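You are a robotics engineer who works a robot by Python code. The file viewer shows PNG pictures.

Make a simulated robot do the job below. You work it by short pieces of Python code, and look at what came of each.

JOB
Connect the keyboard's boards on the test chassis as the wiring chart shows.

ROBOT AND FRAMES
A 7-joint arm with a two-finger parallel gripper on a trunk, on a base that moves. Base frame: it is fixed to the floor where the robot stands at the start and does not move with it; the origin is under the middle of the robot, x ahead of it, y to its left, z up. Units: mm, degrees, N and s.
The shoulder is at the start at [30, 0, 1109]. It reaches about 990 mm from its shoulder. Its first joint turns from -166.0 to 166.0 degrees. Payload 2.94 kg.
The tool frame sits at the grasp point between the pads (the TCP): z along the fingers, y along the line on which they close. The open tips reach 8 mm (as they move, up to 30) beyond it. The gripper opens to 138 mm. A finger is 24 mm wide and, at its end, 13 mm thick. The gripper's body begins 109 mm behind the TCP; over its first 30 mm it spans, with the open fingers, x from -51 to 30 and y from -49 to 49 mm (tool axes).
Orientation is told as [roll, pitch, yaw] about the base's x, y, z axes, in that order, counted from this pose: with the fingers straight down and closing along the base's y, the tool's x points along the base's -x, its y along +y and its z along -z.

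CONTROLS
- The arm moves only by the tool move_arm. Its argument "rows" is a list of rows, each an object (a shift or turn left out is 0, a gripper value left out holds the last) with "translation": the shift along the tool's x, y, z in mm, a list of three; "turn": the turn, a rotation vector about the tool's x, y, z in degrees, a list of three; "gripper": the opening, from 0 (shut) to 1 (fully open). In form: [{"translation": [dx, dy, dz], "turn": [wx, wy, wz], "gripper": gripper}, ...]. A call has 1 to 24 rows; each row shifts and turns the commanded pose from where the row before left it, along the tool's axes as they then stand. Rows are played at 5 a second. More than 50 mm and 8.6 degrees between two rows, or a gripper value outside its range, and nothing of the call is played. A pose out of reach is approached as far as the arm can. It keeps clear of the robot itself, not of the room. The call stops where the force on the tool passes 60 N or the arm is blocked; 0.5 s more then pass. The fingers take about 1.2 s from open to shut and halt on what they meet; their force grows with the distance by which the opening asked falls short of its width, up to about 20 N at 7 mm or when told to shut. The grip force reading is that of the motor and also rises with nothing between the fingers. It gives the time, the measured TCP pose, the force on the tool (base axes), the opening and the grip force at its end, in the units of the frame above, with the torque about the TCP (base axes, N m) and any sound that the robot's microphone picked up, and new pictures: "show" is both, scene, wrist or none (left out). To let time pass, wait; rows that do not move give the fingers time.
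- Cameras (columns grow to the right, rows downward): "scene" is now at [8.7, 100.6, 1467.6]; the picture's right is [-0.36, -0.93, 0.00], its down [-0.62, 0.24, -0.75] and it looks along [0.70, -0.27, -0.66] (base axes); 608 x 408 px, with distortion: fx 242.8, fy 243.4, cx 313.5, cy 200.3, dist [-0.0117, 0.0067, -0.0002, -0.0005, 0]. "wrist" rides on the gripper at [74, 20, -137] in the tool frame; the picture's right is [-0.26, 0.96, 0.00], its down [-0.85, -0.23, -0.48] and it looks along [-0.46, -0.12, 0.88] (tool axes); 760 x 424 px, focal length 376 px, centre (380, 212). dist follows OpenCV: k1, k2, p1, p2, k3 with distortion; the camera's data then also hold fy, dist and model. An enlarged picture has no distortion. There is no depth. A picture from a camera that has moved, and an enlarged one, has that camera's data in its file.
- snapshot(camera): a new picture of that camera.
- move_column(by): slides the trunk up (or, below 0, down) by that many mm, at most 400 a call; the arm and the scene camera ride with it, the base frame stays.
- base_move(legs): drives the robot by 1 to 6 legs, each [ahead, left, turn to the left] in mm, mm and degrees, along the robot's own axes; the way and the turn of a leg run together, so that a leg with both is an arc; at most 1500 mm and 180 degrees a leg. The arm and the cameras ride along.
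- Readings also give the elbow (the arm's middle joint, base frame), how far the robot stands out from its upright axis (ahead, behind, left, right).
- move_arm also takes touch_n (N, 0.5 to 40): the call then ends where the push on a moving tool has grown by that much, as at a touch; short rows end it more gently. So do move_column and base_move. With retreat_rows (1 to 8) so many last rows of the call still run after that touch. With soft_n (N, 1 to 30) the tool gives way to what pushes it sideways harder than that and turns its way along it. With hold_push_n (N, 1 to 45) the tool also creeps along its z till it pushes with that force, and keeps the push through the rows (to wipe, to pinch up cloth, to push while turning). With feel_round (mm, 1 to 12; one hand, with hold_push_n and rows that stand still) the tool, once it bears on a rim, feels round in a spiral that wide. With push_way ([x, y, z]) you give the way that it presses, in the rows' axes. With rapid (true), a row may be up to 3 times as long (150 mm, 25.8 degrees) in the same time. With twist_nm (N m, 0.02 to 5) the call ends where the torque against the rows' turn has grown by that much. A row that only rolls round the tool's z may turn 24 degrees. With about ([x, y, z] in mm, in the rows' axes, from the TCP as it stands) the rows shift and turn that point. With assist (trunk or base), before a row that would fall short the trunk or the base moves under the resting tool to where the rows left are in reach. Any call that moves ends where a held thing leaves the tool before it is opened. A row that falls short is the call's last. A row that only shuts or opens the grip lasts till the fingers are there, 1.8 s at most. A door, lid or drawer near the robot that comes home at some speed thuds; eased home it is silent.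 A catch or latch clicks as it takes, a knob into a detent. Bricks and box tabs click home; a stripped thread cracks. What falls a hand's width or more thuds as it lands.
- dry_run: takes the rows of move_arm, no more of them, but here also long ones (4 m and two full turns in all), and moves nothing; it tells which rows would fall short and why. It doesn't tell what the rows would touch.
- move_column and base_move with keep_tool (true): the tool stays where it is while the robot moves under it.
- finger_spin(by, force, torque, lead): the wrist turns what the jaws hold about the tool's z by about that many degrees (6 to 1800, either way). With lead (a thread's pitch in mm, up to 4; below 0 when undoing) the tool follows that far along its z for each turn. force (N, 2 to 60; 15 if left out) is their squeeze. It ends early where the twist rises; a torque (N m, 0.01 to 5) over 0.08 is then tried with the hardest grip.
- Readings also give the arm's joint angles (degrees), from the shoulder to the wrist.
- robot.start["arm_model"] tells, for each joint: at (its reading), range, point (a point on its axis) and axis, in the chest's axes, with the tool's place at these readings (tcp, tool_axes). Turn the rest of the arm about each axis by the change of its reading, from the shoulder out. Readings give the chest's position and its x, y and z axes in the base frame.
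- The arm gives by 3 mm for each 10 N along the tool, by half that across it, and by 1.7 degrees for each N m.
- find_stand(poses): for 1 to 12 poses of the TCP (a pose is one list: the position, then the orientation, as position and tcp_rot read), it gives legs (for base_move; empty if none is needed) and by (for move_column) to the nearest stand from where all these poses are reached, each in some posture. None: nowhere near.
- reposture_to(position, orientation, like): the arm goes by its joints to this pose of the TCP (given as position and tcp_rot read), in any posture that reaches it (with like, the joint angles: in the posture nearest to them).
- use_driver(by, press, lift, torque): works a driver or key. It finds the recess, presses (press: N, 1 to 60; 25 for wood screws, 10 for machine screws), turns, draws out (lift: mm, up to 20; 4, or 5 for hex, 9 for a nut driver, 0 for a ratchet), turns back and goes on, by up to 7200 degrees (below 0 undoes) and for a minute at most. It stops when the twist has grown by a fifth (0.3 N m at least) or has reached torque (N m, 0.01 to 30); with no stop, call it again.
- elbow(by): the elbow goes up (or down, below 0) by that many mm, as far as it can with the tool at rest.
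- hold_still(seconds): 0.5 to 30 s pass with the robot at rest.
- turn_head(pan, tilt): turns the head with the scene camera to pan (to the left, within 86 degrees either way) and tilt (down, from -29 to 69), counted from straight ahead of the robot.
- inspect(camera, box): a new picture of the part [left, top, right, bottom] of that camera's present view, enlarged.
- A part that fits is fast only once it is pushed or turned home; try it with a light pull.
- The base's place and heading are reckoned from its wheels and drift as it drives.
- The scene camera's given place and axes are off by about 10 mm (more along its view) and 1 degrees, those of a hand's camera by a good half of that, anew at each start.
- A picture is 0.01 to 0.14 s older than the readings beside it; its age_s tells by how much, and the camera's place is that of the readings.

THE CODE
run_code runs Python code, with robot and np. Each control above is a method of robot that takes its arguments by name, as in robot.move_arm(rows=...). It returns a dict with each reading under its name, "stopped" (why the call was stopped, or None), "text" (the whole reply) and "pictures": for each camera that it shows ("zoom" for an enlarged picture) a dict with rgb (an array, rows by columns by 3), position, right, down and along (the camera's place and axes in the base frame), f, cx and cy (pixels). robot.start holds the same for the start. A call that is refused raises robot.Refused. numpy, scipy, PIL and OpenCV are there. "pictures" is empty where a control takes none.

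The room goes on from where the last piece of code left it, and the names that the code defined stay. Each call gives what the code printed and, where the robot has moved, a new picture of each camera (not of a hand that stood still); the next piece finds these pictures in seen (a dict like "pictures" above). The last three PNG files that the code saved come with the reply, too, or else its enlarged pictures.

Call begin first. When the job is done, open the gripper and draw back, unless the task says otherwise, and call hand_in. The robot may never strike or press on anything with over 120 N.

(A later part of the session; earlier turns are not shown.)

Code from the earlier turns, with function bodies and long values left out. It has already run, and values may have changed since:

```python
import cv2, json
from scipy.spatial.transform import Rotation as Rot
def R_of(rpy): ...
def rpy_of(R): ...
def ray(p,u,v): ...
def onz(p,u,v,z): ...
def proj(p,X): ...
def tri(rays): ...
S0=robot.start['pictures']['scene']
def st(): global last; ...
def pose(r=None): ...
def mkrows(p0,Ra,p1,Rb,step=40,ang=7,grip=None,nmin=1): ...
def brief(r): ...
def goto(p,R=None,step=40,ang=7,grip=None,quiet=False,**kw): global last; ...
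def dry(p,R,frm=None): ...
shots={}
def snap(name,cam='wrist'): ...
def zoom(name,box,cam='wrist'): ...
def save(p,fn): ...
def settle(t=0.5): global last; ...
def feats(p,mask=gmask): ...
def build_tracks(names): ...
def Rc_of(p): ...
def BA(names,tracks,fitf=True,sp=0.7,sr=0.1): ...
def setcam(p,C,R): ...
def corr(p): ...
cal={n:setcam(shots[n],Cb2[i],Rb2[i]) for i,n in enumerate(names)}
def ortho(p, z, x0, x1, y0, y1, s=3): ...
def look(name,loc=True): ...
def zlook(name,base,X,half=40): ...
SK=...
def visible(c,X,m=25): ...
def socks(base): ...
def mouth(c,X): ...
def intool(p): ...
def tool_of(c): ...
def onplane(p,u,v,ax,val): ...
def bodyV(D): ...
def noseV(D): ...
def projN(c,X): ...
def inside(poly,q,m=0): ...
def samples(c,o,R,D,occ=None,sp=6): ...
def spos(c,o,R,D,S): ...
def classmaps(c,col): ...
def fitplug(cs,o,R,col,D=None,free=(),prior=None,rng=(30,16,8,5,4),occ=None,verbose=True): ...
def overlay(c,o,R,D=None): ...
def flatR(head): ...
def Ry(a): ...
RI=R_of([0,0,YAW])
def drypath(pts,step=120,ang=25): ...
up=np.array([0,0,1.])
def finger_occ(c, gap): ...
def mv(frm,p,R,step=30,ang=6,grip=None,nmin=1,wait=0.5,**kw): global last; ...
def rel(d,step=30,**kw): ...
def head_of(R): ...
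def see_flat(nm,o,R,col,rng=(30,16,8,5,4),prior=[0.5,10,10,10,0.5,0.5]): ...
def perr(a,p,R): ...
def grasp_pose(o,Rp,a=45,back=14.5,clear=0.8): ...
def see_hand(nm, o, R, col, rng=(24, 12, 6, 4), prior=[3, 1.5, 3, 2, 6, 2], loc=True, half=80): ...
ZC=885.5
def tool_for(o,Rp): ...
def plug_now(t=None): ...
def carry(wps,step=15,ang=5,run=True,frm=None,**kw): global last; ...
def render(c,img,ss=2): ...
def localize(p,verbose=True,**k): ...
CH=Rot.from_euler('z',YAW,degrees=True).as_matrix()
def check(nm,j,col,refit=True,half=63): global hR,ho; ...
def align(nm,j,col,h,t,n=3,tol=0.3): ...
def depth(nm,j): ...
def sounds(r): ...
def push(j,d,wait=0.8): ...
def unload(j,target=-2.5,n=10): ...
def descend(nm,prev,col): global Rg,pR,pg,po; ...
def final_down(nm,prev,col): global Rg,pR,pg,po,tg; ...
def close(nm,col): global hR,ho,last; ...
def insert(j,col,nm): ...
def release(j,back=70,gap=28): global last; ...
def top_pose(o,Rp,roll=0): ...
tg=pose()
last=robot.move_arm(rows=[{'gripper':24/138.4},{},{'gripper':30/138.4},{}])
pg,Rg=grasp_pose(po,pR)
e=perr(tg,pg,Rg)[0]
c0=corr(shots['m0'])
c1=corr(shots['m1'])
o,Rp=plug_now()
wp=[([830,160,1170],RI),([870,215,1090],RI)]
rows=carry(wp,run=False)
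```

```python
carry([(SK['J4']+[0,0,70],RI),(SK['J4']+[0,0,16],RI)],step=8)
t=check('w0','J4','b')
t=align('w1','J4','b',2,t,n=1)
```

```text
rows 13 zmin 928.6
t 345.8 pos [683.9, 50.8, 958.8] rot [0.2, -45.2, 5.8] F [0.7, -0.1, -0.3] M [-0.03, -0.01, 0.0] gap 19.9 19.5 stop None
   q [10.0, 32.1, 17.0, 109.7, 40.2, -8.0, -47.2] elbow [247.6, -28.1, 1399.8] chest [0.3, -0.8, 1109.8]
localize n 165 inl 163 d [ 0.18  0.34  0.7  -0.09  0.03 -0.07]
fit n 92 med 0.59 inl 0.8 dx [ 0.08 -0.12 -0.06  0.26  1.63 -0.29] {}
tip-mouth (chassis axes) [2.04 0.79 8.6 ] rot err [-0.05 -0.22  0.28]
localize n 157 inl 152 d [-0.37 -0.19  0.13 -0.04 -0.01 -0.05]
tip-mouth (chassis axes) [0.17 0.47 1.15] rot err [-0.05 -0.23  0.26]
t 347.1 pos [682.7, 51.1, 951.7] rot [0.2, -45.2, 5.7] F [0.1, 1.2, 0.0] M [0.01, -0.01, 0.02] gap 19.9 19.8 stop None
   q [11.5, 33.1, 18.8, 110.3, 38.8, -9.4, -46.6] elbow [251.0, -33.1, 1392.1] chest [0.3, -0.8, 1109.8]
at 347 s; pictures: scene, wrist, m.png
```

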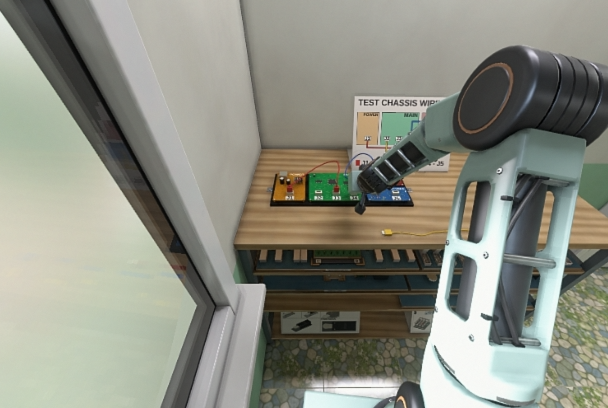

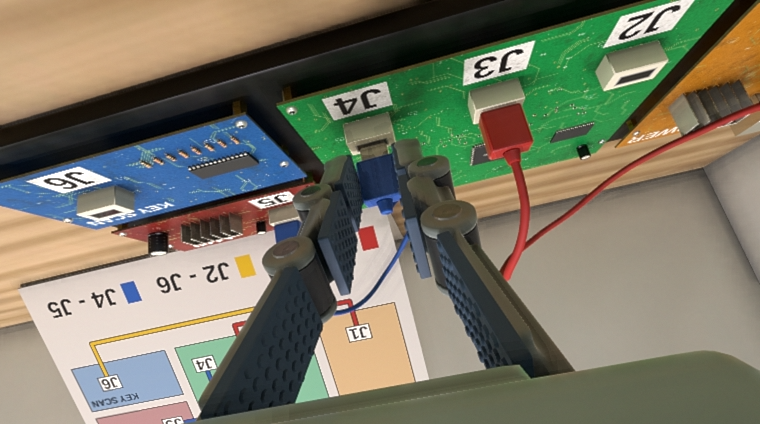

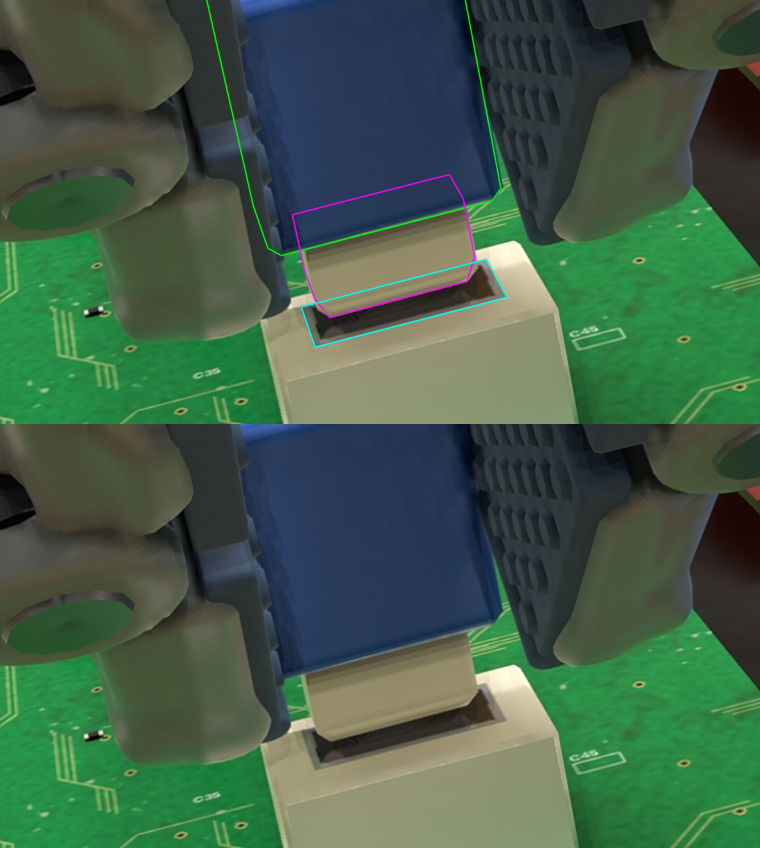

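```python
t=insert('J4','b','w2')
```

```text
F [ 1.19 -0.21 -0.6 ] M [0.0, -0.04, -0.01] tip [ 0.67 -0.53 -0.17] rot [-0.05 -0.34 -0.24] gap 19.9 [] []
F [ 2.87 -0.47  1.4 ] M [-0.01, -0.13, -0.03] tip [ 0.5  -0.18 -0.96] rot [-0.06 -0.51 -0.21] gap 19.9 [] []
F [ 3.22 -1.01  2.2 ] M [0.02, -0.13, -0.03] tip [ 0.5  -0.05 -1.28] rot [-0.09 -0.56 -0.22] gap 19.9 [] []
F [2.13 0.2  4.7 ] M [0.01, -0.21, -0.01] tip [ 0.56  0.12 -2.23] rot [-0.12 -0.75 -0.18] gap 19.9 [] []
F [ 0.67 -0.37  5.5 ] M [-0.02, -0.21, -0.02] tip [ 0.59  0.06 -2.54] rot [-0.11 -0.66 -0.18] gap 19.9 [] []
F [2.39 0.88 6.7 ] M [0.04, -0.23, 0.01] tip [ 0.62  0.04 -3.31] rot [-0.09 -0.93 -0.2 ] gap 19.9 [] []
F [-0.53  1.86  9.5 ] M [0.05, -0.19, 0.0] tip [ 0.62 -0.03 -3.93] rot [-0.01 -0.89 -0.11] gap 19.9 [] []
F [0.68 1.84 9.6 ] M [0.07, -0.28, 0.1] tip [ 0.65 -0.17 -4.39] rot [-0.03 -0.77  0.02] gap 19.9 [] []
F [-0.61 -0.04  7.8 ] M [0.01, -0.19, 0.0] tip [ 0.63 -0.15 -7.31] rot [-0.17 -0.49 -0.08] gap 19.9 ['heard: snap'] []
F [-0.46  0.45  8.6 ] M [0.01, -0.15, 0.03] tip [ 0.58 -0.13 -8.47] rot [-0.13 -0.5  -0.06] gap 19.9 [] []
F [ 1.86  0.53 10.2 ] M [0.04, -0.22, -0.03] tip [ 0.71 -0.16 -8.52] rot [-0.11 -0.73 -0.11] gap 19.9 [] []
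F [-0.74  0.67 13.1 ] M [0.04, -0.26, 0.01] tip [ 0.59 -0.12 -8.48] rot [-0.11 -0.77 -0.06] gap 19.9 [] []
seated
localize n 143 inl 141 d [ 0.76 -1.27 -0.79  0.   -0.01 -0.04]
fit n 49 med 0.14 inl 0.98 dx [-0.   -0.1  -0.21  0.32  0.01 -0.17] {}
tip-mouth (chassis axes) [ 0.59 -0.11 -8.48] rot err [-0.11 -0.77 -0.06]
at 366 s; pictures: scene, wrist, m.png
```

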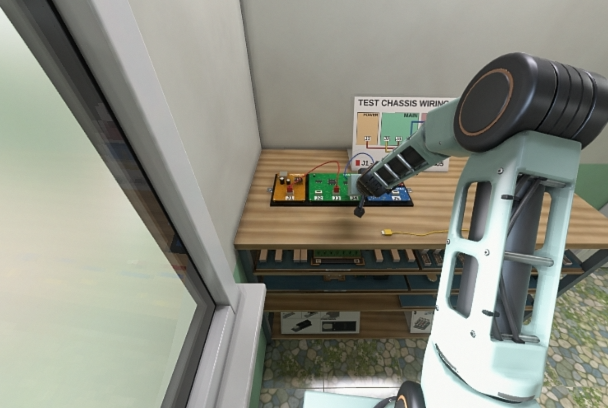

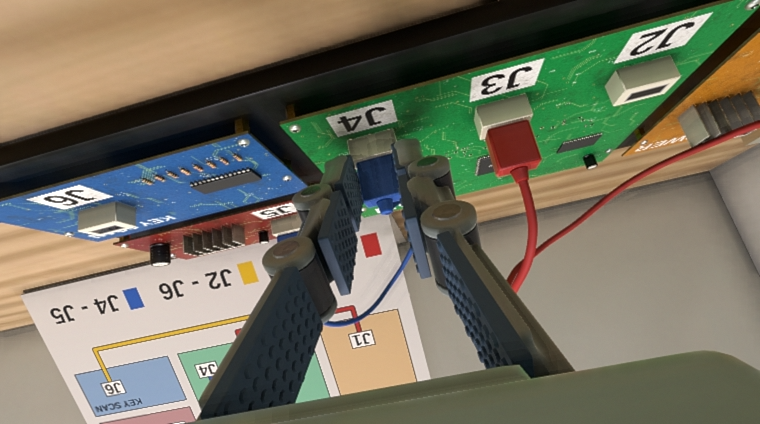

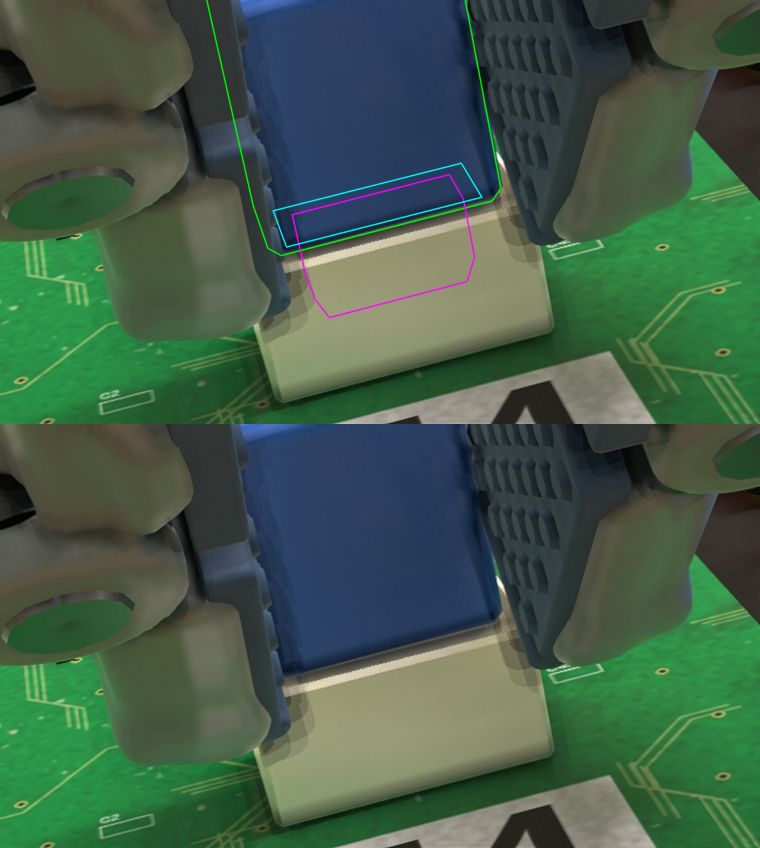

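```python
unload('J4',target=-2)
release('J4',back=70,gap=30)
look('x0');zlook('x0z','x0',SK['J4']+[0,0,8],63);save(shots['x0z']['rgb'][::-1,::-1].copy(),'s.png')
goto([570,0,1040],[0,-15,-10],step=20)
goto([545,-60,1030],[0,15,-50],step=20,ang=6);settle()
pR=flatR(96);po=np.array([542,-43,ZC]);pg,Rg=grasp_pose(po,pR)
goto(pg+55*up,Rg,grip=30/138.4,step=14,ang=5,quiet=True);brief(settle())
po,pR=see_flat('x1',po,pR,'y',rng=(45,30,16,8,5,4));print(po,head_of(pR));pR=flatR(head_of(pR));po[2]=ZC
pg,Rg=grasp_pose(po,pR); print(perr(tool_of(cal['x1']),pg,Rg))
```

```text
F [1.94 0.32 9.7 ] M [0.05, -0.23, 0.03] tip [ 0.64 -0.16 -8.52] rot [-0.1  -0.7  -0.07] gap 19.9 [] []
F [ 1.99 -0.19  5.8 ] M [0.03, -0.2, 0.0] tip [ 0.6  -0.15 -8.52] rot [-0.14 -0.43 -0.07] gap 19.9 [] []
F [ 2.76 -0.56  2.5 ] M [0.0, -0.17, 0.04] tip [ 0.56 -0.15 -8.51] rot [-0.16 -0.24 -0.07] gap 19.9 [] []
F [ 0.41  0.06 -2.  ] M [-0.01, -0.01, 0.01] tip [ 0.58 -0.14 -8.5 ] rot [-0.13  0.16 -0.11] gap 19.9 [] []
F [ 1.35  0.47 -4.8 ] M [-0.02, 0.05, 0.01] tip [ 0.58 -0.15 -8.47] rot [-0.14  0.25 -0.11] gap 19.9 [] []
F [ 1.11 -2.01  1.6 ] M [-0.1, -0.07, -0.06] tip [ 0.58 -0.15 -8.45] rot [-0.22 -0.13 -0.23] gap 19.9 [] []
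[]
t 376.8 pos [682.0, 51.6, 940.3] rot [0.4, -45.1, 5.3] F [0.5, 0.7, -0.1] M [0.02, -0.05, 0.01] gap 30.0 0.0 stop None
   q [12.0, 34.6, 19.7, 110.4, 37.5, -11.1, -45.5] elbow [257.9, -34.7, 1389.6] chest [-0.0, 0.6, 1109.2]
None []
t 380.6 pos [632.0, 44.7, 989.8] rot [0.4, -45.1, 5.4] F [0.1, 0.2, -0.3] M [0.04, -0.02, 0.0] gap 30.0 0.0 stop None
   q [14.2, 22.6, 20.5, 119.5, 37.9, -7.8, -43.5] elbow [198.8, -29.7, 1427.7] chest [-0.0, 0.6, 1109.2]
localize n 118 inl 112 d [-0.27 -0.6   0.56 -0.04  0.03  0.06]
t 382.3 pos [570.6, -0.7, 1040.2] rot [0.1, -14.7, -9.9] F [0.1, 0.4, 0.4] M [-0.01, -0.03, 0.0] gap 30.0 0.1 stop None
   q [-40.2, 25.8, -50.2, 99.7, 24.3, 50.1, -8.2] elbow [181.5, 95.1, 1424.0] chest [-0.0, 0.5, 1109.4]
t 384.6 pos [546.0, -57.3, 1030.4] rot [0.0, 14.9, -50.1] F [0.5, -0.1, -0.9] M [-0.01, -0.03, 0.0] gap 30.0 0.0 stop None
   q [-18.0, 43.4, -49.8, 76.3, 37.4, 89.3, 17.2] elbow [290.9, 57.1, 1357.3] chest [-0.0, 0.7, 1108.9]
t 388.0 pos [543.7, -72.6, 965.9] rot [-0.1, 44.9, -84.1] F [-0.2, 0.1, -0.2] M [0.01, 0.0, -0.01] gap 30.0 0.0 stop None
   q [2.9, 53.7, -39.7, 77.5, 60.8, 99.5, 31.6] elbow [335.8, -37.2, 1302.4] chest [-0.0, 0.6, 1108.9]
localize n 65 inl 58 d [-0.09 -1.05  0.14  0.    0.03 -0.14]
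fit n 97 med 0.47 inl 0.89 dx [ 0.04 -0.2   0.94  0.46 -0.01 -0.07] {}
[541.7  -42.09 885.54] 96.46400801487127
(array([-0.38, -2.3 , 56.31]), array([-0.07, -0.08, -0.66]))
at 388 s; pictures: scene, wrist, s.png, m.png
```

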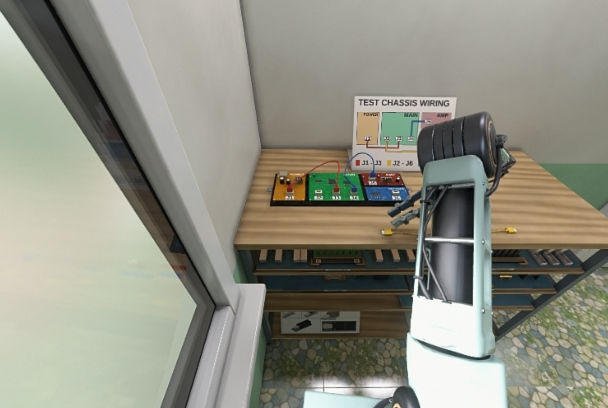

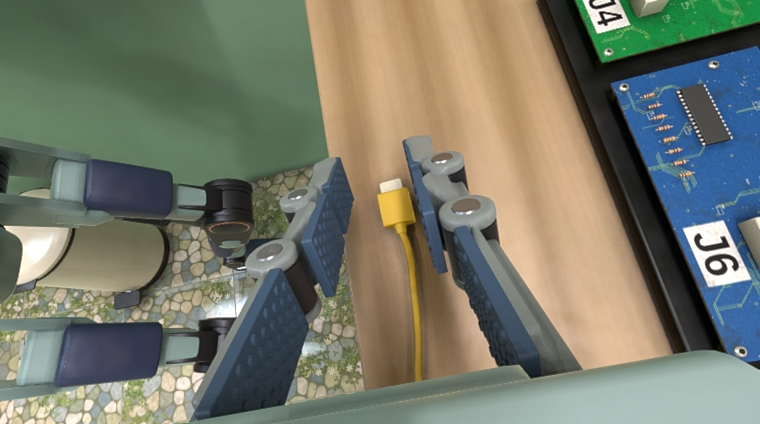

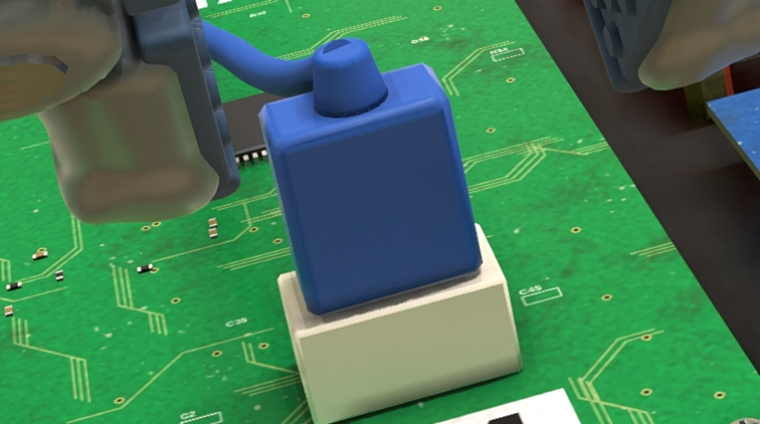

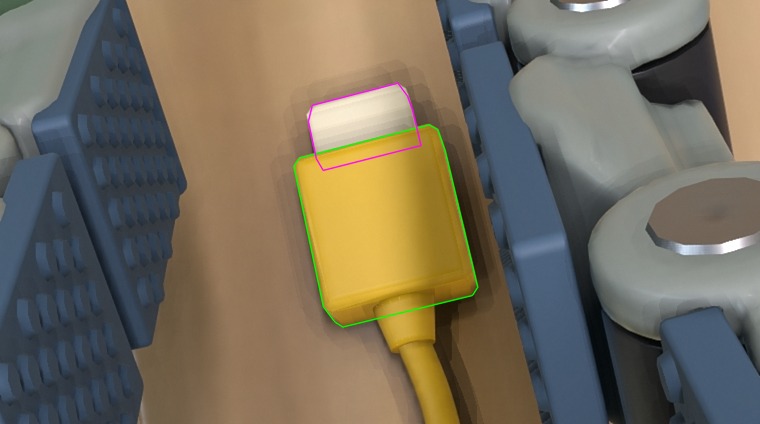

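```python
descend('x2','x1','y')
final_down('x3','x2','y')
e=perr(tg,pg,Rg)[0]
if abs(last['force'][2])<2 and np.abs(e).max()<1.8: close('x4','y')
```

```text
t 390.9 pos [545.3, -68.9, 916.0] rot [0.0, 45.0, -83.6] F [0.3, -0.4, 0.1] M [0.03, 0.02, 0.03] gap 30.0 0.0 stop None
   q [3.3, 58.5, -38.6, 77.7, 62.6, 96.4, 28.3] elbow [348.5, -42.5, 1272.9] chest [-0.4, 1.3, 1108.0]
localize: few 8
fit n 145 med 0.45 inl 0.97 dx [-0.15 -0.89 -0.63  0.21 -0.07  0.06] {}
[540.89 -42.82 885.35] 96.6737670036901
(array([ 0.34, -0.71,  5.33]), array([-0.04,  0.01, -0.28]))
t 392.7 pos [545.2, -70.0, 910.1] rot [0.0, 45.0, -83.6] F [-0.7, 0.1, 0.4] M [0.03, 0.02, -0.02] gap 30.0 0.0 stop None
   q [3.3, 58.9, -38.3, 77.6, 62.7, 96.1, 28.2] elbow [350.1, -40.1, 1269.2] chest [-0.4, 1.3, 1108.0]
localize: few 4
fit n 149 med 0.49 inl 0.91 dx [-0.11  1.16  1.34 -0.05 -0.03  0.12] {}
[541.89 -41.35 885.39] (array([0.7 , 0.21, 0.35]), array([-0.08, -0.12, -0.25]))
t 395.1 pos [545.2, -70.0, 910.1] rot [0.0, 45.0, -83.6] F [0.0, -0.1, 0.0] M [0.02, 0.0, -0.05] gap 19.8 19.6 stop None
   q [3.3, 58.9, -38.3, 77.6, 62.7, 96.1, 28.2] elbow [350.1, -40.1, 1269.2] chest [-0.4, 1.3, 1108.0]
expected [ 1.16  0.   36.73]
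localize: few 6
fit n 73 med 0.5 inl 0.92 dx [-0.05 -0.12  0.01  0.38 -0.23 -0.17] {}
in hand [ 1.13 -0.12 36.77] [ 0.29 44.87 -0.31]
at 395 s; pictures: scene, wrist, m.png
```

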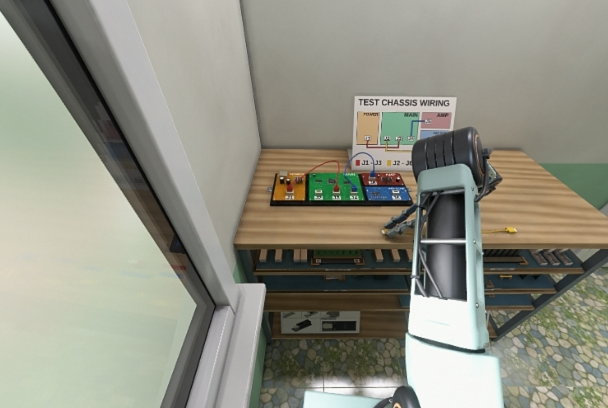

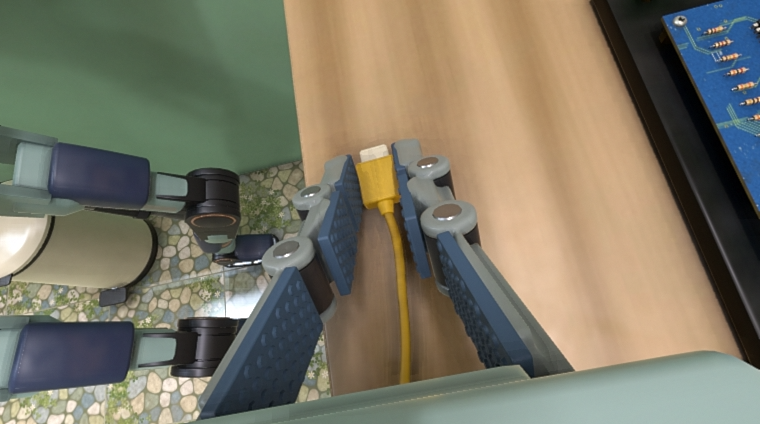

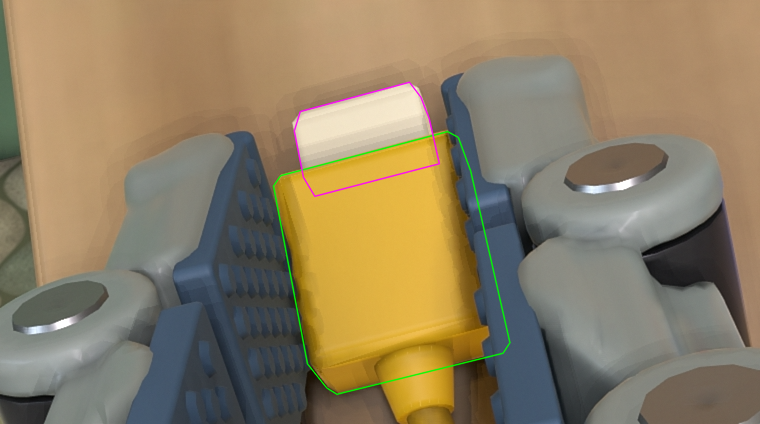

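```python
o,Rp=plug_now()
carry([(o+[10,0,30],Rp),([600,20,930],Rp),([605,170,935],Rp)],step=10)
zoom('s1',[270,130,530,270],'scene');save(shots['s1'],'s.png')
wp=[([630,182,970],RI)]
rows=carry(wp,ang=6,run=False);print(robot.dry_run(rows=rows[:24])['text'])
carry(wp,ang=5.5)
snap('y0');save(shots['y0']['rgb'][::-1,::-1].copy(),'m.png')
```

```text
rows 29 zmin 887.9
t 402.2 pos [607.5, 144.2, 960.4] rot [0.0, 45.0, -83.6] F [-0.7, -0.2, -0.7] M [0.04, -0.03, 0.01] gap 19.8 19.9 stop None
   q [-16.0, 53.5, -35.2, 75.8, 69.8, 87.9, 48.8] elbow [328.3, 64.0, 1298.2] chest [0.2, 0.4, 1109.6]
rows 20 zmin 932.0
every row is in reach
rows 22 zmin 931.9
t 407.6 pos [605.9, 178.9, 997.8] rot [0.5, -44.7, 5.0] F [-0.8, 0.1, -0.6] M [-0.02, -0.01, 0.0] gap 19.8 19.7 stop None
   q [-49.2, 23.9, -31.4, 117.7, 39.7, -1.9, -20.5] elbow [154.7, 118.8, 1424.4] chest [-0.9, 0.3, 1107.8]
at 408 s; pictures: scene, wrist, s.png, m.png
```

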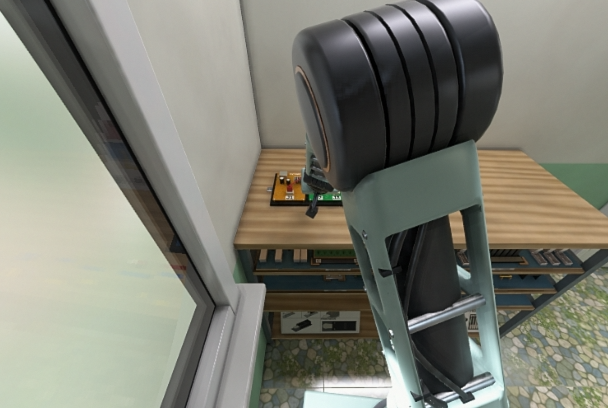

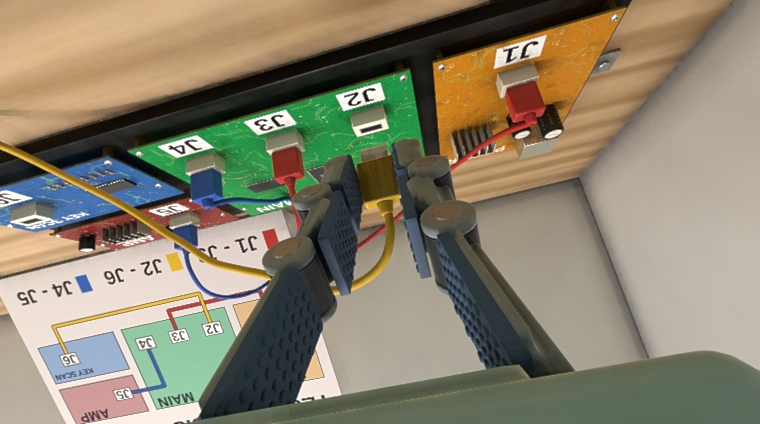

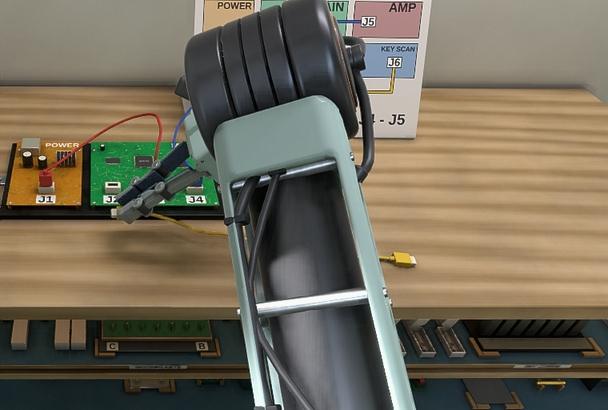

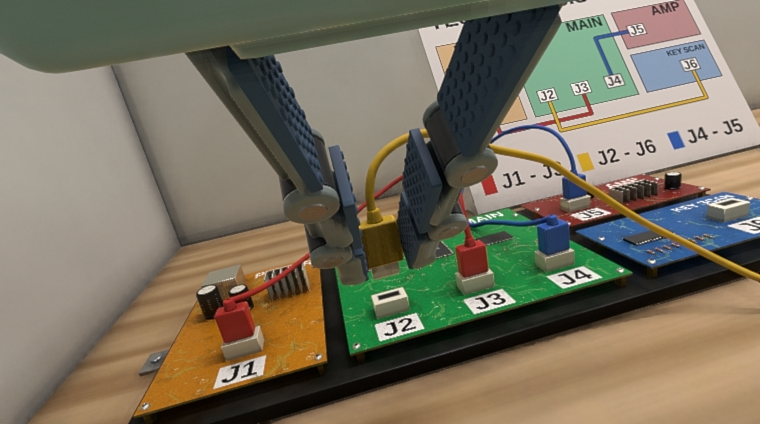

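```python
carry([(SK['J2']+[0,0,40],RI),(SK['J2']+[0,0,16],RI)],step=8)
t=check('y1','J2','y')
t=align('y2','J2','y',2,t,n=1)
```

```text
rows 12 zmin 926.9
t 411.2 pos [668.9, 179.2, 956.1] rot [0.4, -45.0, 5.0] F [0.5, 0.4, 0.0] M [0.0, 0.03, -0.01] gap 19.8 19.5 stop None
   q [-33.7, 33.8, -17.7, 107.0, 36.6, -3.9, -19.9] elbow [226.0, 117.4, 1389.0] chest [-0.9, 0.3, 1107.8]
localize n 139 inl 132 d [ 0.26 -0.03  0.76 -0.01  0.02 -0.01]
fit n 88 med 0.42 inl 0.8 dx [ 0.05  0.19  0.08 -0.06  0.87  0.04] {}
tip-mouth (chassis axes) [-1.25 -0.09  7.88] rot err [-0.05 -0.24  0.02]
localize n 130 inl 127 d [-0.26  0.26 -0.43 -0.07  0.01 -0.14]
tip-mouth (chassis axes) [-0.09  0.25  1.83] rot err [-0.05 -0.18  0.07]
t 412.4 pos [669.8, 180.7, 951.6] rot [0.4, -45.0, 5.0] F [-0.3, 0.1, -0.5] M [-0.01, -0.01, 0.02] gap 19.8 19.6 stop None
   q [-32.8, 34.5, -16.5, 106.8, 36.3, -4.7, -19.8] elbow [229.2, 116.2, 1384.0] chest [-0.9, 0.3, 1107.8]
at 412 s; pictures: scene, wrist, m.png
```

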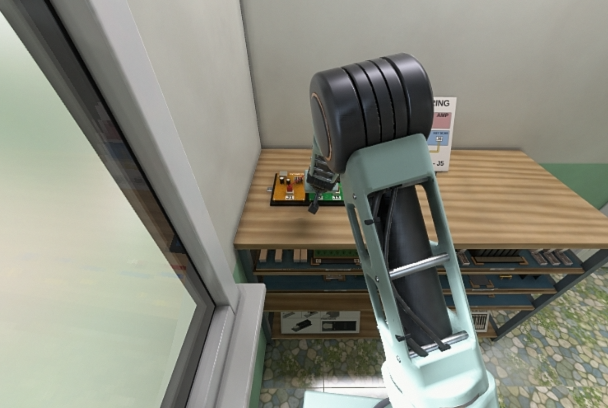

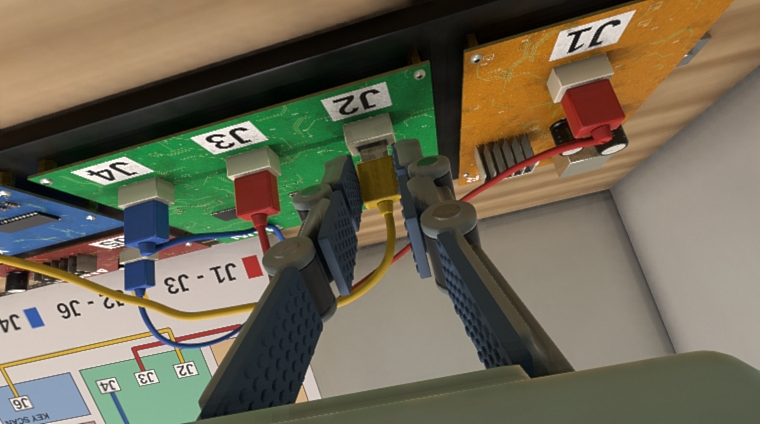

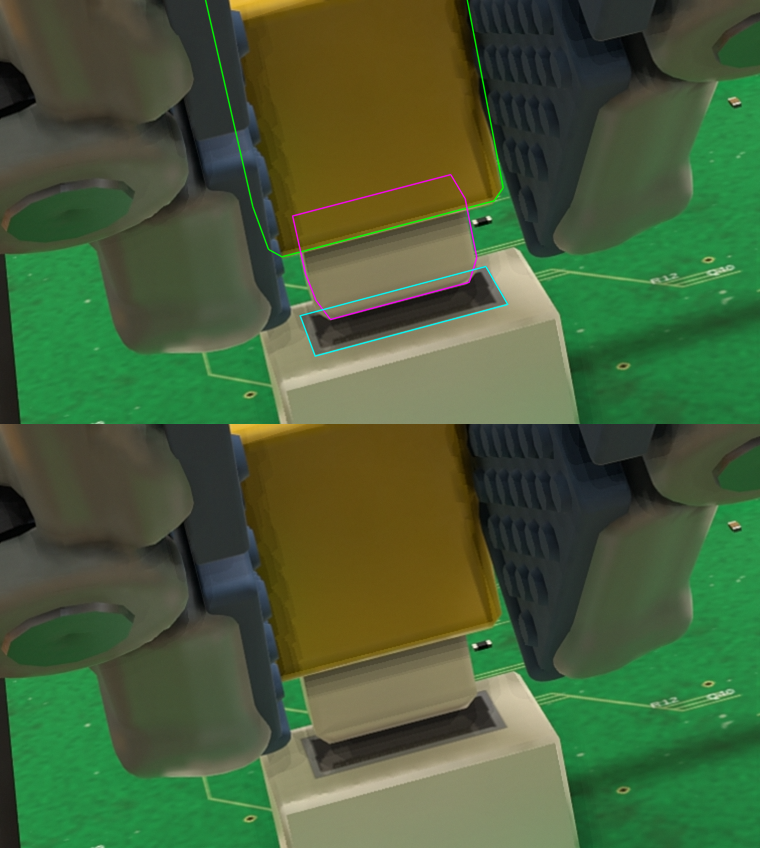

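```python
t=insert('J2','y','y3')
```

```text
F [ 0.07 -0.31  0.  ] M [-0.02, 0.03, -0.01] tip [1.2  0.26 0.83] rot [-0.07 -0.17  0.06] gap 19.8 [] []
F [-1.12 -0.19  1.5 ] M [-0.03, -0.02, -0.01] tip [ 0.42 -0.87 -0.41] rot [-0.07 -0.33  0.01] gap 19.8 [] []
F [-0.19 -0.99  3.2 ] M [-0.03, -0.05, 0.02] tip [ 0.38 -0.44 -0.9 ] rot [-0.12 -0.45 -0.03] gap 19.8 [] []
F [-0.12 -1.29  4.2 ] M [-0.02, -0.13, -0.04] tip [ 0.44 -0.26 -1.35] rot [-0.1  -0.61 -0.08] gap 19.8 [] []
F [-0.35 -1.57  6.3 ] M [-0.03, -0.15, -0.01] tip [ 0.44 -0.11 -2.22] rot [-0.03 -0.73 -0.  ] gap 19.8 [] []
F [-0.71 -1.14  7.8 ] M [-0.01, -0.18, -0.01] tip [ 0.39  0.01 -2.68] rot [-0.01 -0.79 -0.  ] gap 19.8 [] []
F [-0.62  0.86  7.3 ] M [0.05, -0.16, 0.0] tip [ 0.48 -0.02 -2.94] rot [ 0.06 -0.65  0.01] gap 19.8 [] []
F [ 2.32 -0.92  8.9 ] M [0.0, -0.3, -0.03] tip [ 0.47 -0.05 -3.22] rot [ 0.03 -0.91 -0.07] gap 19.8 [] []
F [ 0.66 -0.46 11.1 ] M [0.03, -0.27, 0.02] tip [ 0.48 -0.05 -3.68] rot [ 0.06 -0.99 -0.08] gap 19.8 [] []
F [1.03 1.31 8.8 ] M [0.05, -0.26, 0.04] tip [ 0.21  0.07 -7.28] rot [ 0.07 -0.83  0.02] gap 19.8 ['heard: snap'] []
F [-2.12  0.91 11.  ] M [0.06, -0.26, 0.03] tip [ 0.23  0.07 -7.3 ] rot [ 0.08 -0.91  0.03] gap 19.8 [] []
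F [ 0.46  0.56 11.9 ] M [0.02, -0.32, -0.01] tip [ 0.25  0.08 -7.36] rot [ 0.08 -1.14  0.  ] gap 19.8 [] []
F [-3.03  0.89 16.  ] M [0.0, -0.36, -0.01] tip [ 0.28  0.09 -7.41] rot [ 0.08 -1.28  0.01] gap 19.8 [] []
F [-2.87 -0.63 16.6 ] M [0.01, -0.42, -0.02] tip [ 0.31  0.07 -7.42] rot [ 0.08 -1.49 -0.08] gap 19.8 [] []
F [-3.77 -0.54 20.3 ] M [0.01, -0.45, -0.01] tip [ 0.29  0.11 -7.46] rot [ 0.07 -1.72 -0.07] gap 19.8 [] []
force
localize n 122 inl 116 d [-0.52 -1.07  0.15 -0.13  0.04  0.01]
fit n 45 med 0.04 inl 0.98 dx [ 0.02  0.11  0.28 -0.08  0.   -0.06] {}
tip-mouth (chassis axes) [ 0.29  0.11 -7.46] rot err [ 0.07 -1.72 -0.07]
at 437 s; pictures: scene, wrist, m.png
```

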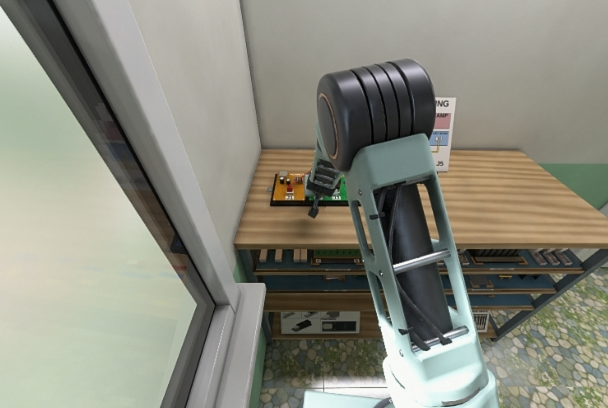

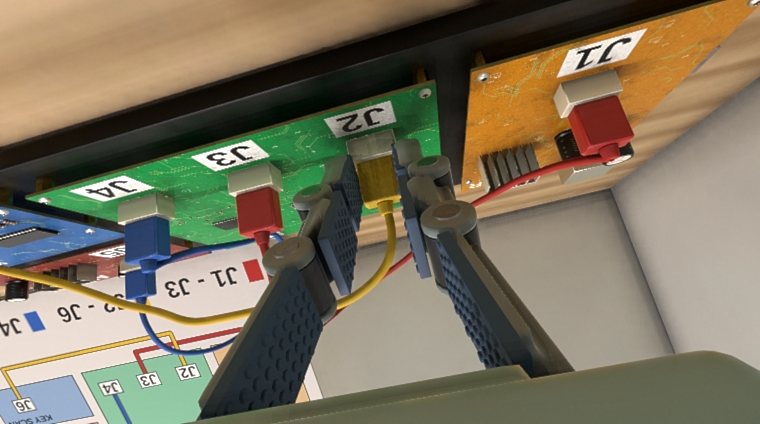

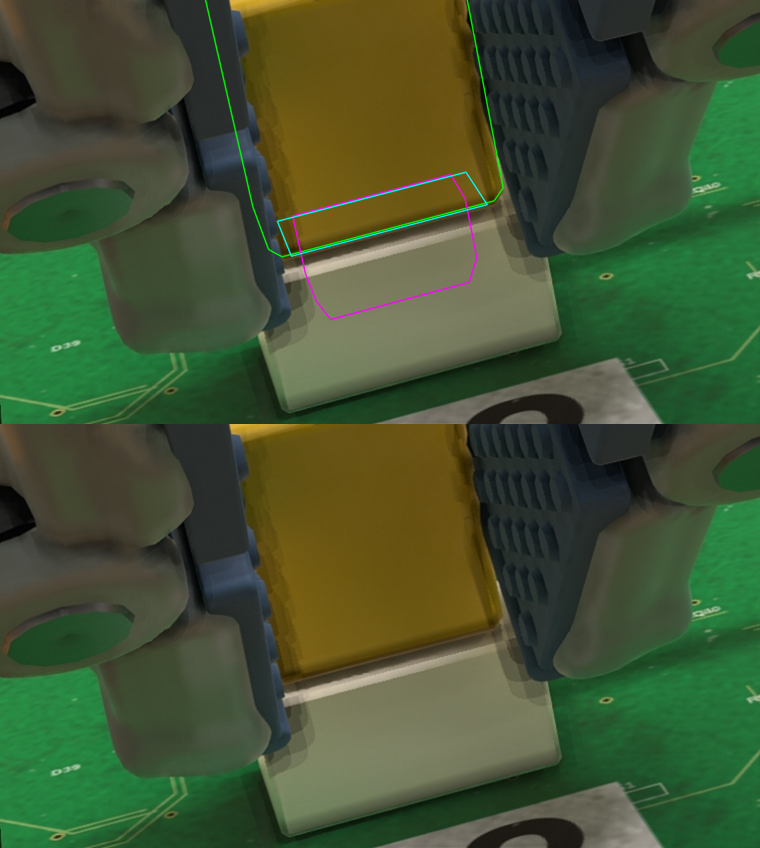

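```python
def unload(j,target=-2.5,n=12):
    z0=depth('tmp',j)[0][2]
    for i in range(n):
        F_=CH.T@last['force']
        if F_[2]<target: break
        e=push(j,[np.clip(F_[0]*0.12,-0.5,0.5),np.clip(F_[1]*0.12,-0.4,0.4),float(np.clip((F_[2]-target+1)*0.25,0.7,2.5))])
        if e[2]>z0+0.7: print('rising');break
unload('J2',target=-2)
release('J2',back=70,gap=30)
look('z0');zlook('z0z','z0',SK['J2']+[0,0,10],63)
def seat(nm,j,col,gap=None):
    c=cal[nm]
    o,R,_=fitplug([c],SK[j],RI,col,prior=[0.1,0.5,2,1,0.5,0.5],rng=(12,6,4),occ=finger_occ(c,gap or last['finger_gap']),verbose=False)
    print(j,CH.T@(o-SK[j]),np.degrees(Rot.from_matrix(R@RI.T).as_rotvec())); return overlay(c,SK[j],RI)[::-1,::-1]
ims=[seat('z0z','J2','y'),seat('j0z','J3','r',32),seat('o0z','J1','r',32),seat('r0z','J5','b',28),seat('x0z','J4','b',30)]
save(np.vstack([ims[0],ims[1]]),'m.png')
```

```text
F [-0.31 -1.18 15.1 ] M [0.03, -0.46, -0.01] tip [ 0.26  0.08 -7.48] rot [ 0.06 -1.52 -0.09] gap 19.8 [] []
F [ 1.   0.  12.5] M [0.05, -0.41, -0.01] tip [ 0.16  0.11 -7.45] rot [ 0.05 -1.25 -0.07] gap 19.8 [] []
F [ 1.48 -0.24  7.4 ] M [0.02, -0.31, -0.01] tip [ 0.28  0.02 -7.45] rot [ 0.03 -0.92 -0.07] gap 19.8 [] []
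F [1.11 1.1  4.1 ] M [0.0, -0.23, -0.01] tip [ 0.23  0.   -7.43] rot [ 0.05 -0.58  0.05] gap 19.8 [] []
F [ 0.83 -0.78  2.8 ] M [0.04, -0.14, -0.02] tip [ 0.2   0.03 -7.37] rot [-0.08 -0.24 -0.03] gap 19.8 [] []
F [-0.82 -0.22 -2.5 ] M [0.05, 0.02, 0.0] tip [ 0.14  0.04 -7.27] rot [-0.08  0.09  0.02] gap 19.8 [] []
F [2.04 1.41 1.3 ] M [0.06, -0.06, 0.05] tip [ 0.22  0.01 -7.33] rot [ 0.04 -0.2   0.06] gap 19.8 [] []
[]
t 450.5 pos [669.6, 179.0, 940.5] rot [0.7, -44.9, 4.8] F [-0.6, -1.2, 0.6] M [0.01, 0.02, 0.02] gap 30.1 0.1 stop None
   q [-31.0, 35.2, -14.4, 107.0, 35.3, -5.9, -19.2] elbow [235.3, 112.4, 1383.2] chest [0.0, -0.4, 1108.2]
None []
t 454.3 pos [620.8, 175.7, 989.4] rot [0.7, -44.9, 5.0] F [-0.2, -0.4, -0.6] M [0.0, -0.02, -0.01] gap 30.1 0.1 stop None
   q [-42.4, 25.4, -25.3, 115.8, 37.9, -2.9, -20.3] elbow [175.5, 112.1, 1418.9] chest [0.0, -0.4, 1108.2]
localize n 103 inl 95 d [ 0.59 -0.31 -0.82 -0.03  0.06 -0.07]
J2 [0.01 0.14 0.44] [ 0.03  0.06 -0.31]
J3 [ 0.01 -0.01 -0.03] [ 0.01  0.07 -0.53]
J1 [-0.    0.07 -0.17] [ 0.36  0.04 -0.06]
J5 [0.01 0.05 0.11] [-0.07  0.04 -0.41]
J4 [ 0.01 -0.24 -0.04] [-0.56  0.   -0.38]
at 454 s; pictures: scene, wrist, m.png
```

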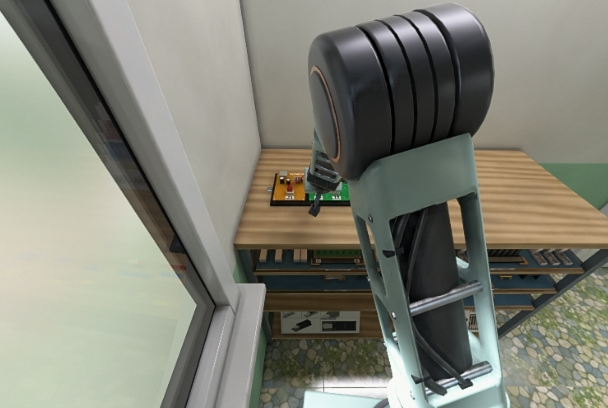

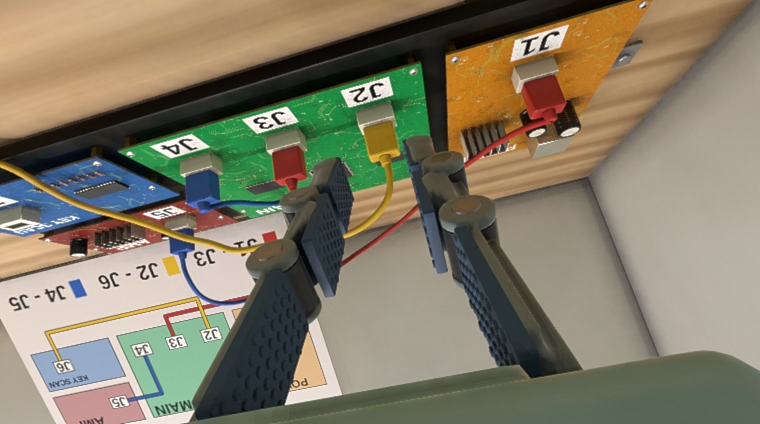

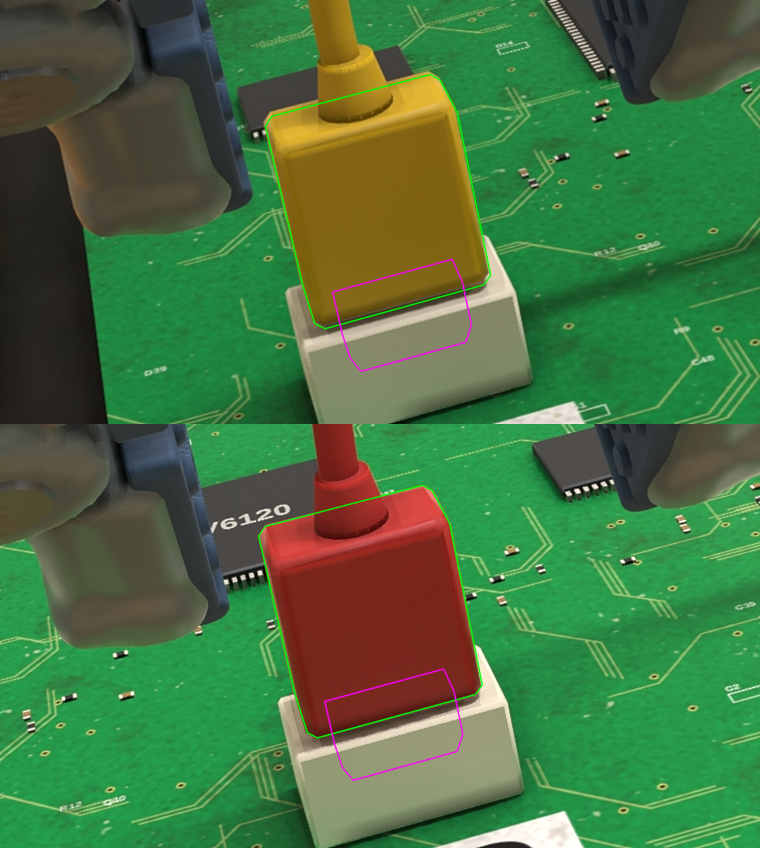

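```python
def front(c,j,s=16,xo=-5.4):
    ys=np.arange(14,-14,-1/s);zs=np.arange(30,-10,-1/s);Y,Z=np.meshgrid(ys,zs)
    P=(np.stack([np.full_like(Y,xo),Y,Z],-1)@CH.T+SK[j]).reshape(-1,3);u=projN(c,P).reshape(*Y.shape,2).astype(np.float32)
    im=cv2.remap(c['rgb'],u[...,0],u[...,1],cv2.INTER_CUBIC)
    for z in(0,21.8): cv2.line(im,(0,int((30-z)*s)),(60,int((30-z)*s)),(0,255,255),1);cv2.line(im,(200,int((30-z)*s)),(240,int((30-z)*s)),(0,255,255),1)
    return im
zlook('z0y','z0',SK['J3']+[0,0,10],63);zlook('z0x','z0',SK['J1']+[0,0,10],63)
save(np.hstack([front(cal['z0z'],'J2'),front(cal['j0z'],'J3'),front(cal['z0y'],'J3'),front(cal['y3z'],'J2')]),'m.png')
seat('z0y','J3','r');seat('z0x','J1','r');
```

```text
J3 [ 0.01 -0.03 -0.  ] [-0.43  0.07 -0.11]
J1 [-0.02  0.1  -0.09] [ 0.2   0.08 -0.03]
at 454 s; pictures: m.png
```

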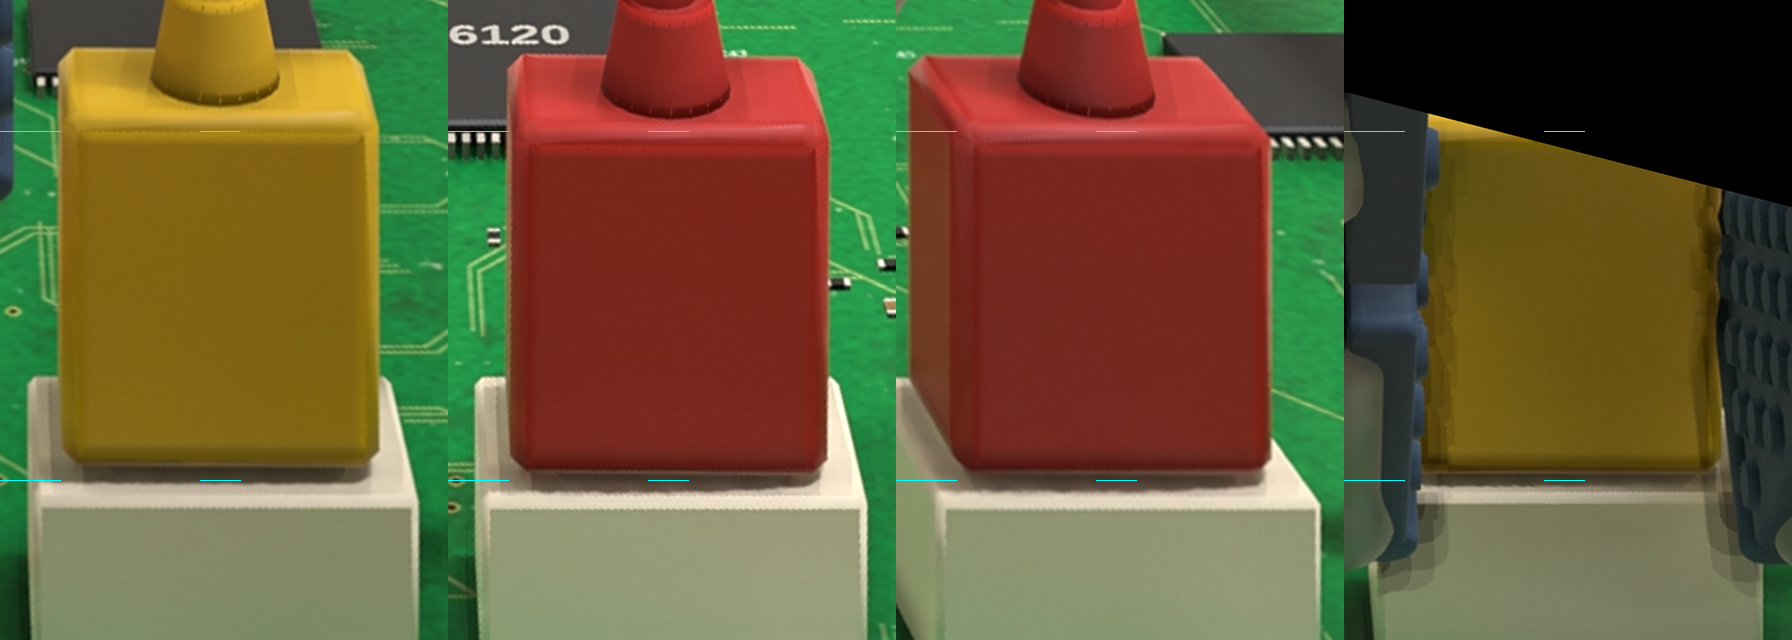

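```python
ho=np.array([1.13,0,36.77])+1.2*Ry(45)[:,2];hR=Ry(45)
t=tool_of(cal['z0']);p,R=tool_for(SK['J2']+[0,0,0.4],RI)
mv(t,p-12*R[:,2],R,step=8,touch_n=4);look('z1');t=tool_of(cal['z1']);print(perr(t,p-12*R[:,2],R))
mv(t,p,R,step=3,touch_n=4);look('z2');t=tool_of(cal['z2']);print(perr(t,p,R))
if abs(perr(t,p,R)[0][1])<1.5:
    ho=t[1].T@(SK['J2']+[0,0,0.44]-t[0]);hR=t[1].T@RI
    last=robot.move_arm(rows=[{'gripper':25/138.4},{'gripper':21/138.4},{},{'gripper':0.0}]);brief(settle(1))
    print(depth('tmp','J2'))
    for i in range(9):
        F_=CH.T@last['force'];e=push('J2',[*np.clip(F_[:2]*0.12,-0.5,0.5),-1.3])
        if last['force'][2]>14: break
    t=check('z3','J2','y')
```

```text
localize n 124 inl 121 d [-0.04 -1.    0.78  0.02  0.04 -0.09]
(array([-0.02,  1.02,  0.3 ]), array([-0.1 ,  0.13, -0.17]))
localize n 123 inl 118 d [-1.    0.2   0.76  0.01  0.03  0.04]
(array([ 0.26, -1.26,  0.32]), array([-0.08, -0.31,  0.33]))
t 461.7 pos [671.2, 179.9, 943.5] rot [0.0, -45.3, 5.9] F [0.4, 1.2, 0.7] M [0.02, 0.0, 0.08] gap 20.6 19.9 stop None
   q [-30.7, 35.0, -14.0, 107.2, 34.1, -6.4, -18.9] elbow [235.2, 114.8, 1383.7] chest [0.0, -0.3, 1108.2]
(array([-0.12,  0.98, -7.46]), array([0.09, 0.01, 0.1 ]))
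F [ 1.5  -0.04  2.5 ] M [0.04, -0.06, 0.03] tip [-0.07  0.94 -7.46] rot [ 0.09 -0.2   0.05] gap 20.6 [] []
F [-1.81 -0.03  3.9 ] M [0.0, -0.07, 0.0] tip [-0.05  0.95 -7.47] rot [ 0.1  -0.23  0.04] gap 20.6 [] []
F [-3.28  0.41  6.9 ] M [0.01, -0.12, 0.02] tip [-0.07  0.98 -7.47] rot [ 0.14 -0.45  0.04] gap 20.6 [] []
F [-0.64  0.66  7.5 ] M [0.02, -0.18, 0.0] tip [ 0.04  0.93 -7.57] rot [ 0.16 -0.63 -0.01] gap 20.6 [] []
F [-1.39  0.13 10.  ] M [0.04, -0.21, -0.02] tip [-0.01  0.98 -7.58] rot [ 0.15 -0.77 -0.02] gap 20.6 [] []
F [-1.81 -1.03 11.3 ] M [-0.01, -0.24, 0.0] tip [-0.01  0.97 -7.61] rot [ 0.15 -0.95 -0.01] gap 20.6 [] []
F [-2.42 -0.07 14.2 ] M [-0.03, -0.3, 0.0] tip [ 0.02  1.06 -7.76] rot [ 0.15 -1.18 -0.01] gap 20.6 [] []
localize n 125 inl 119 d [-0.5   0.1   0.31 -0.06  0.04  0.04]
fit n 50 med 0.04 inl 0.96 dx [-0.01 -1.01 -0.01 -0.01  0.01  0.19] {}
tip-mouth (chassis axes) [ 0.02  1.06 -7.76] rot err [ 0.15 -1.18 -0.01]
at 471 s; pictures: scene, wrist, m.png
```

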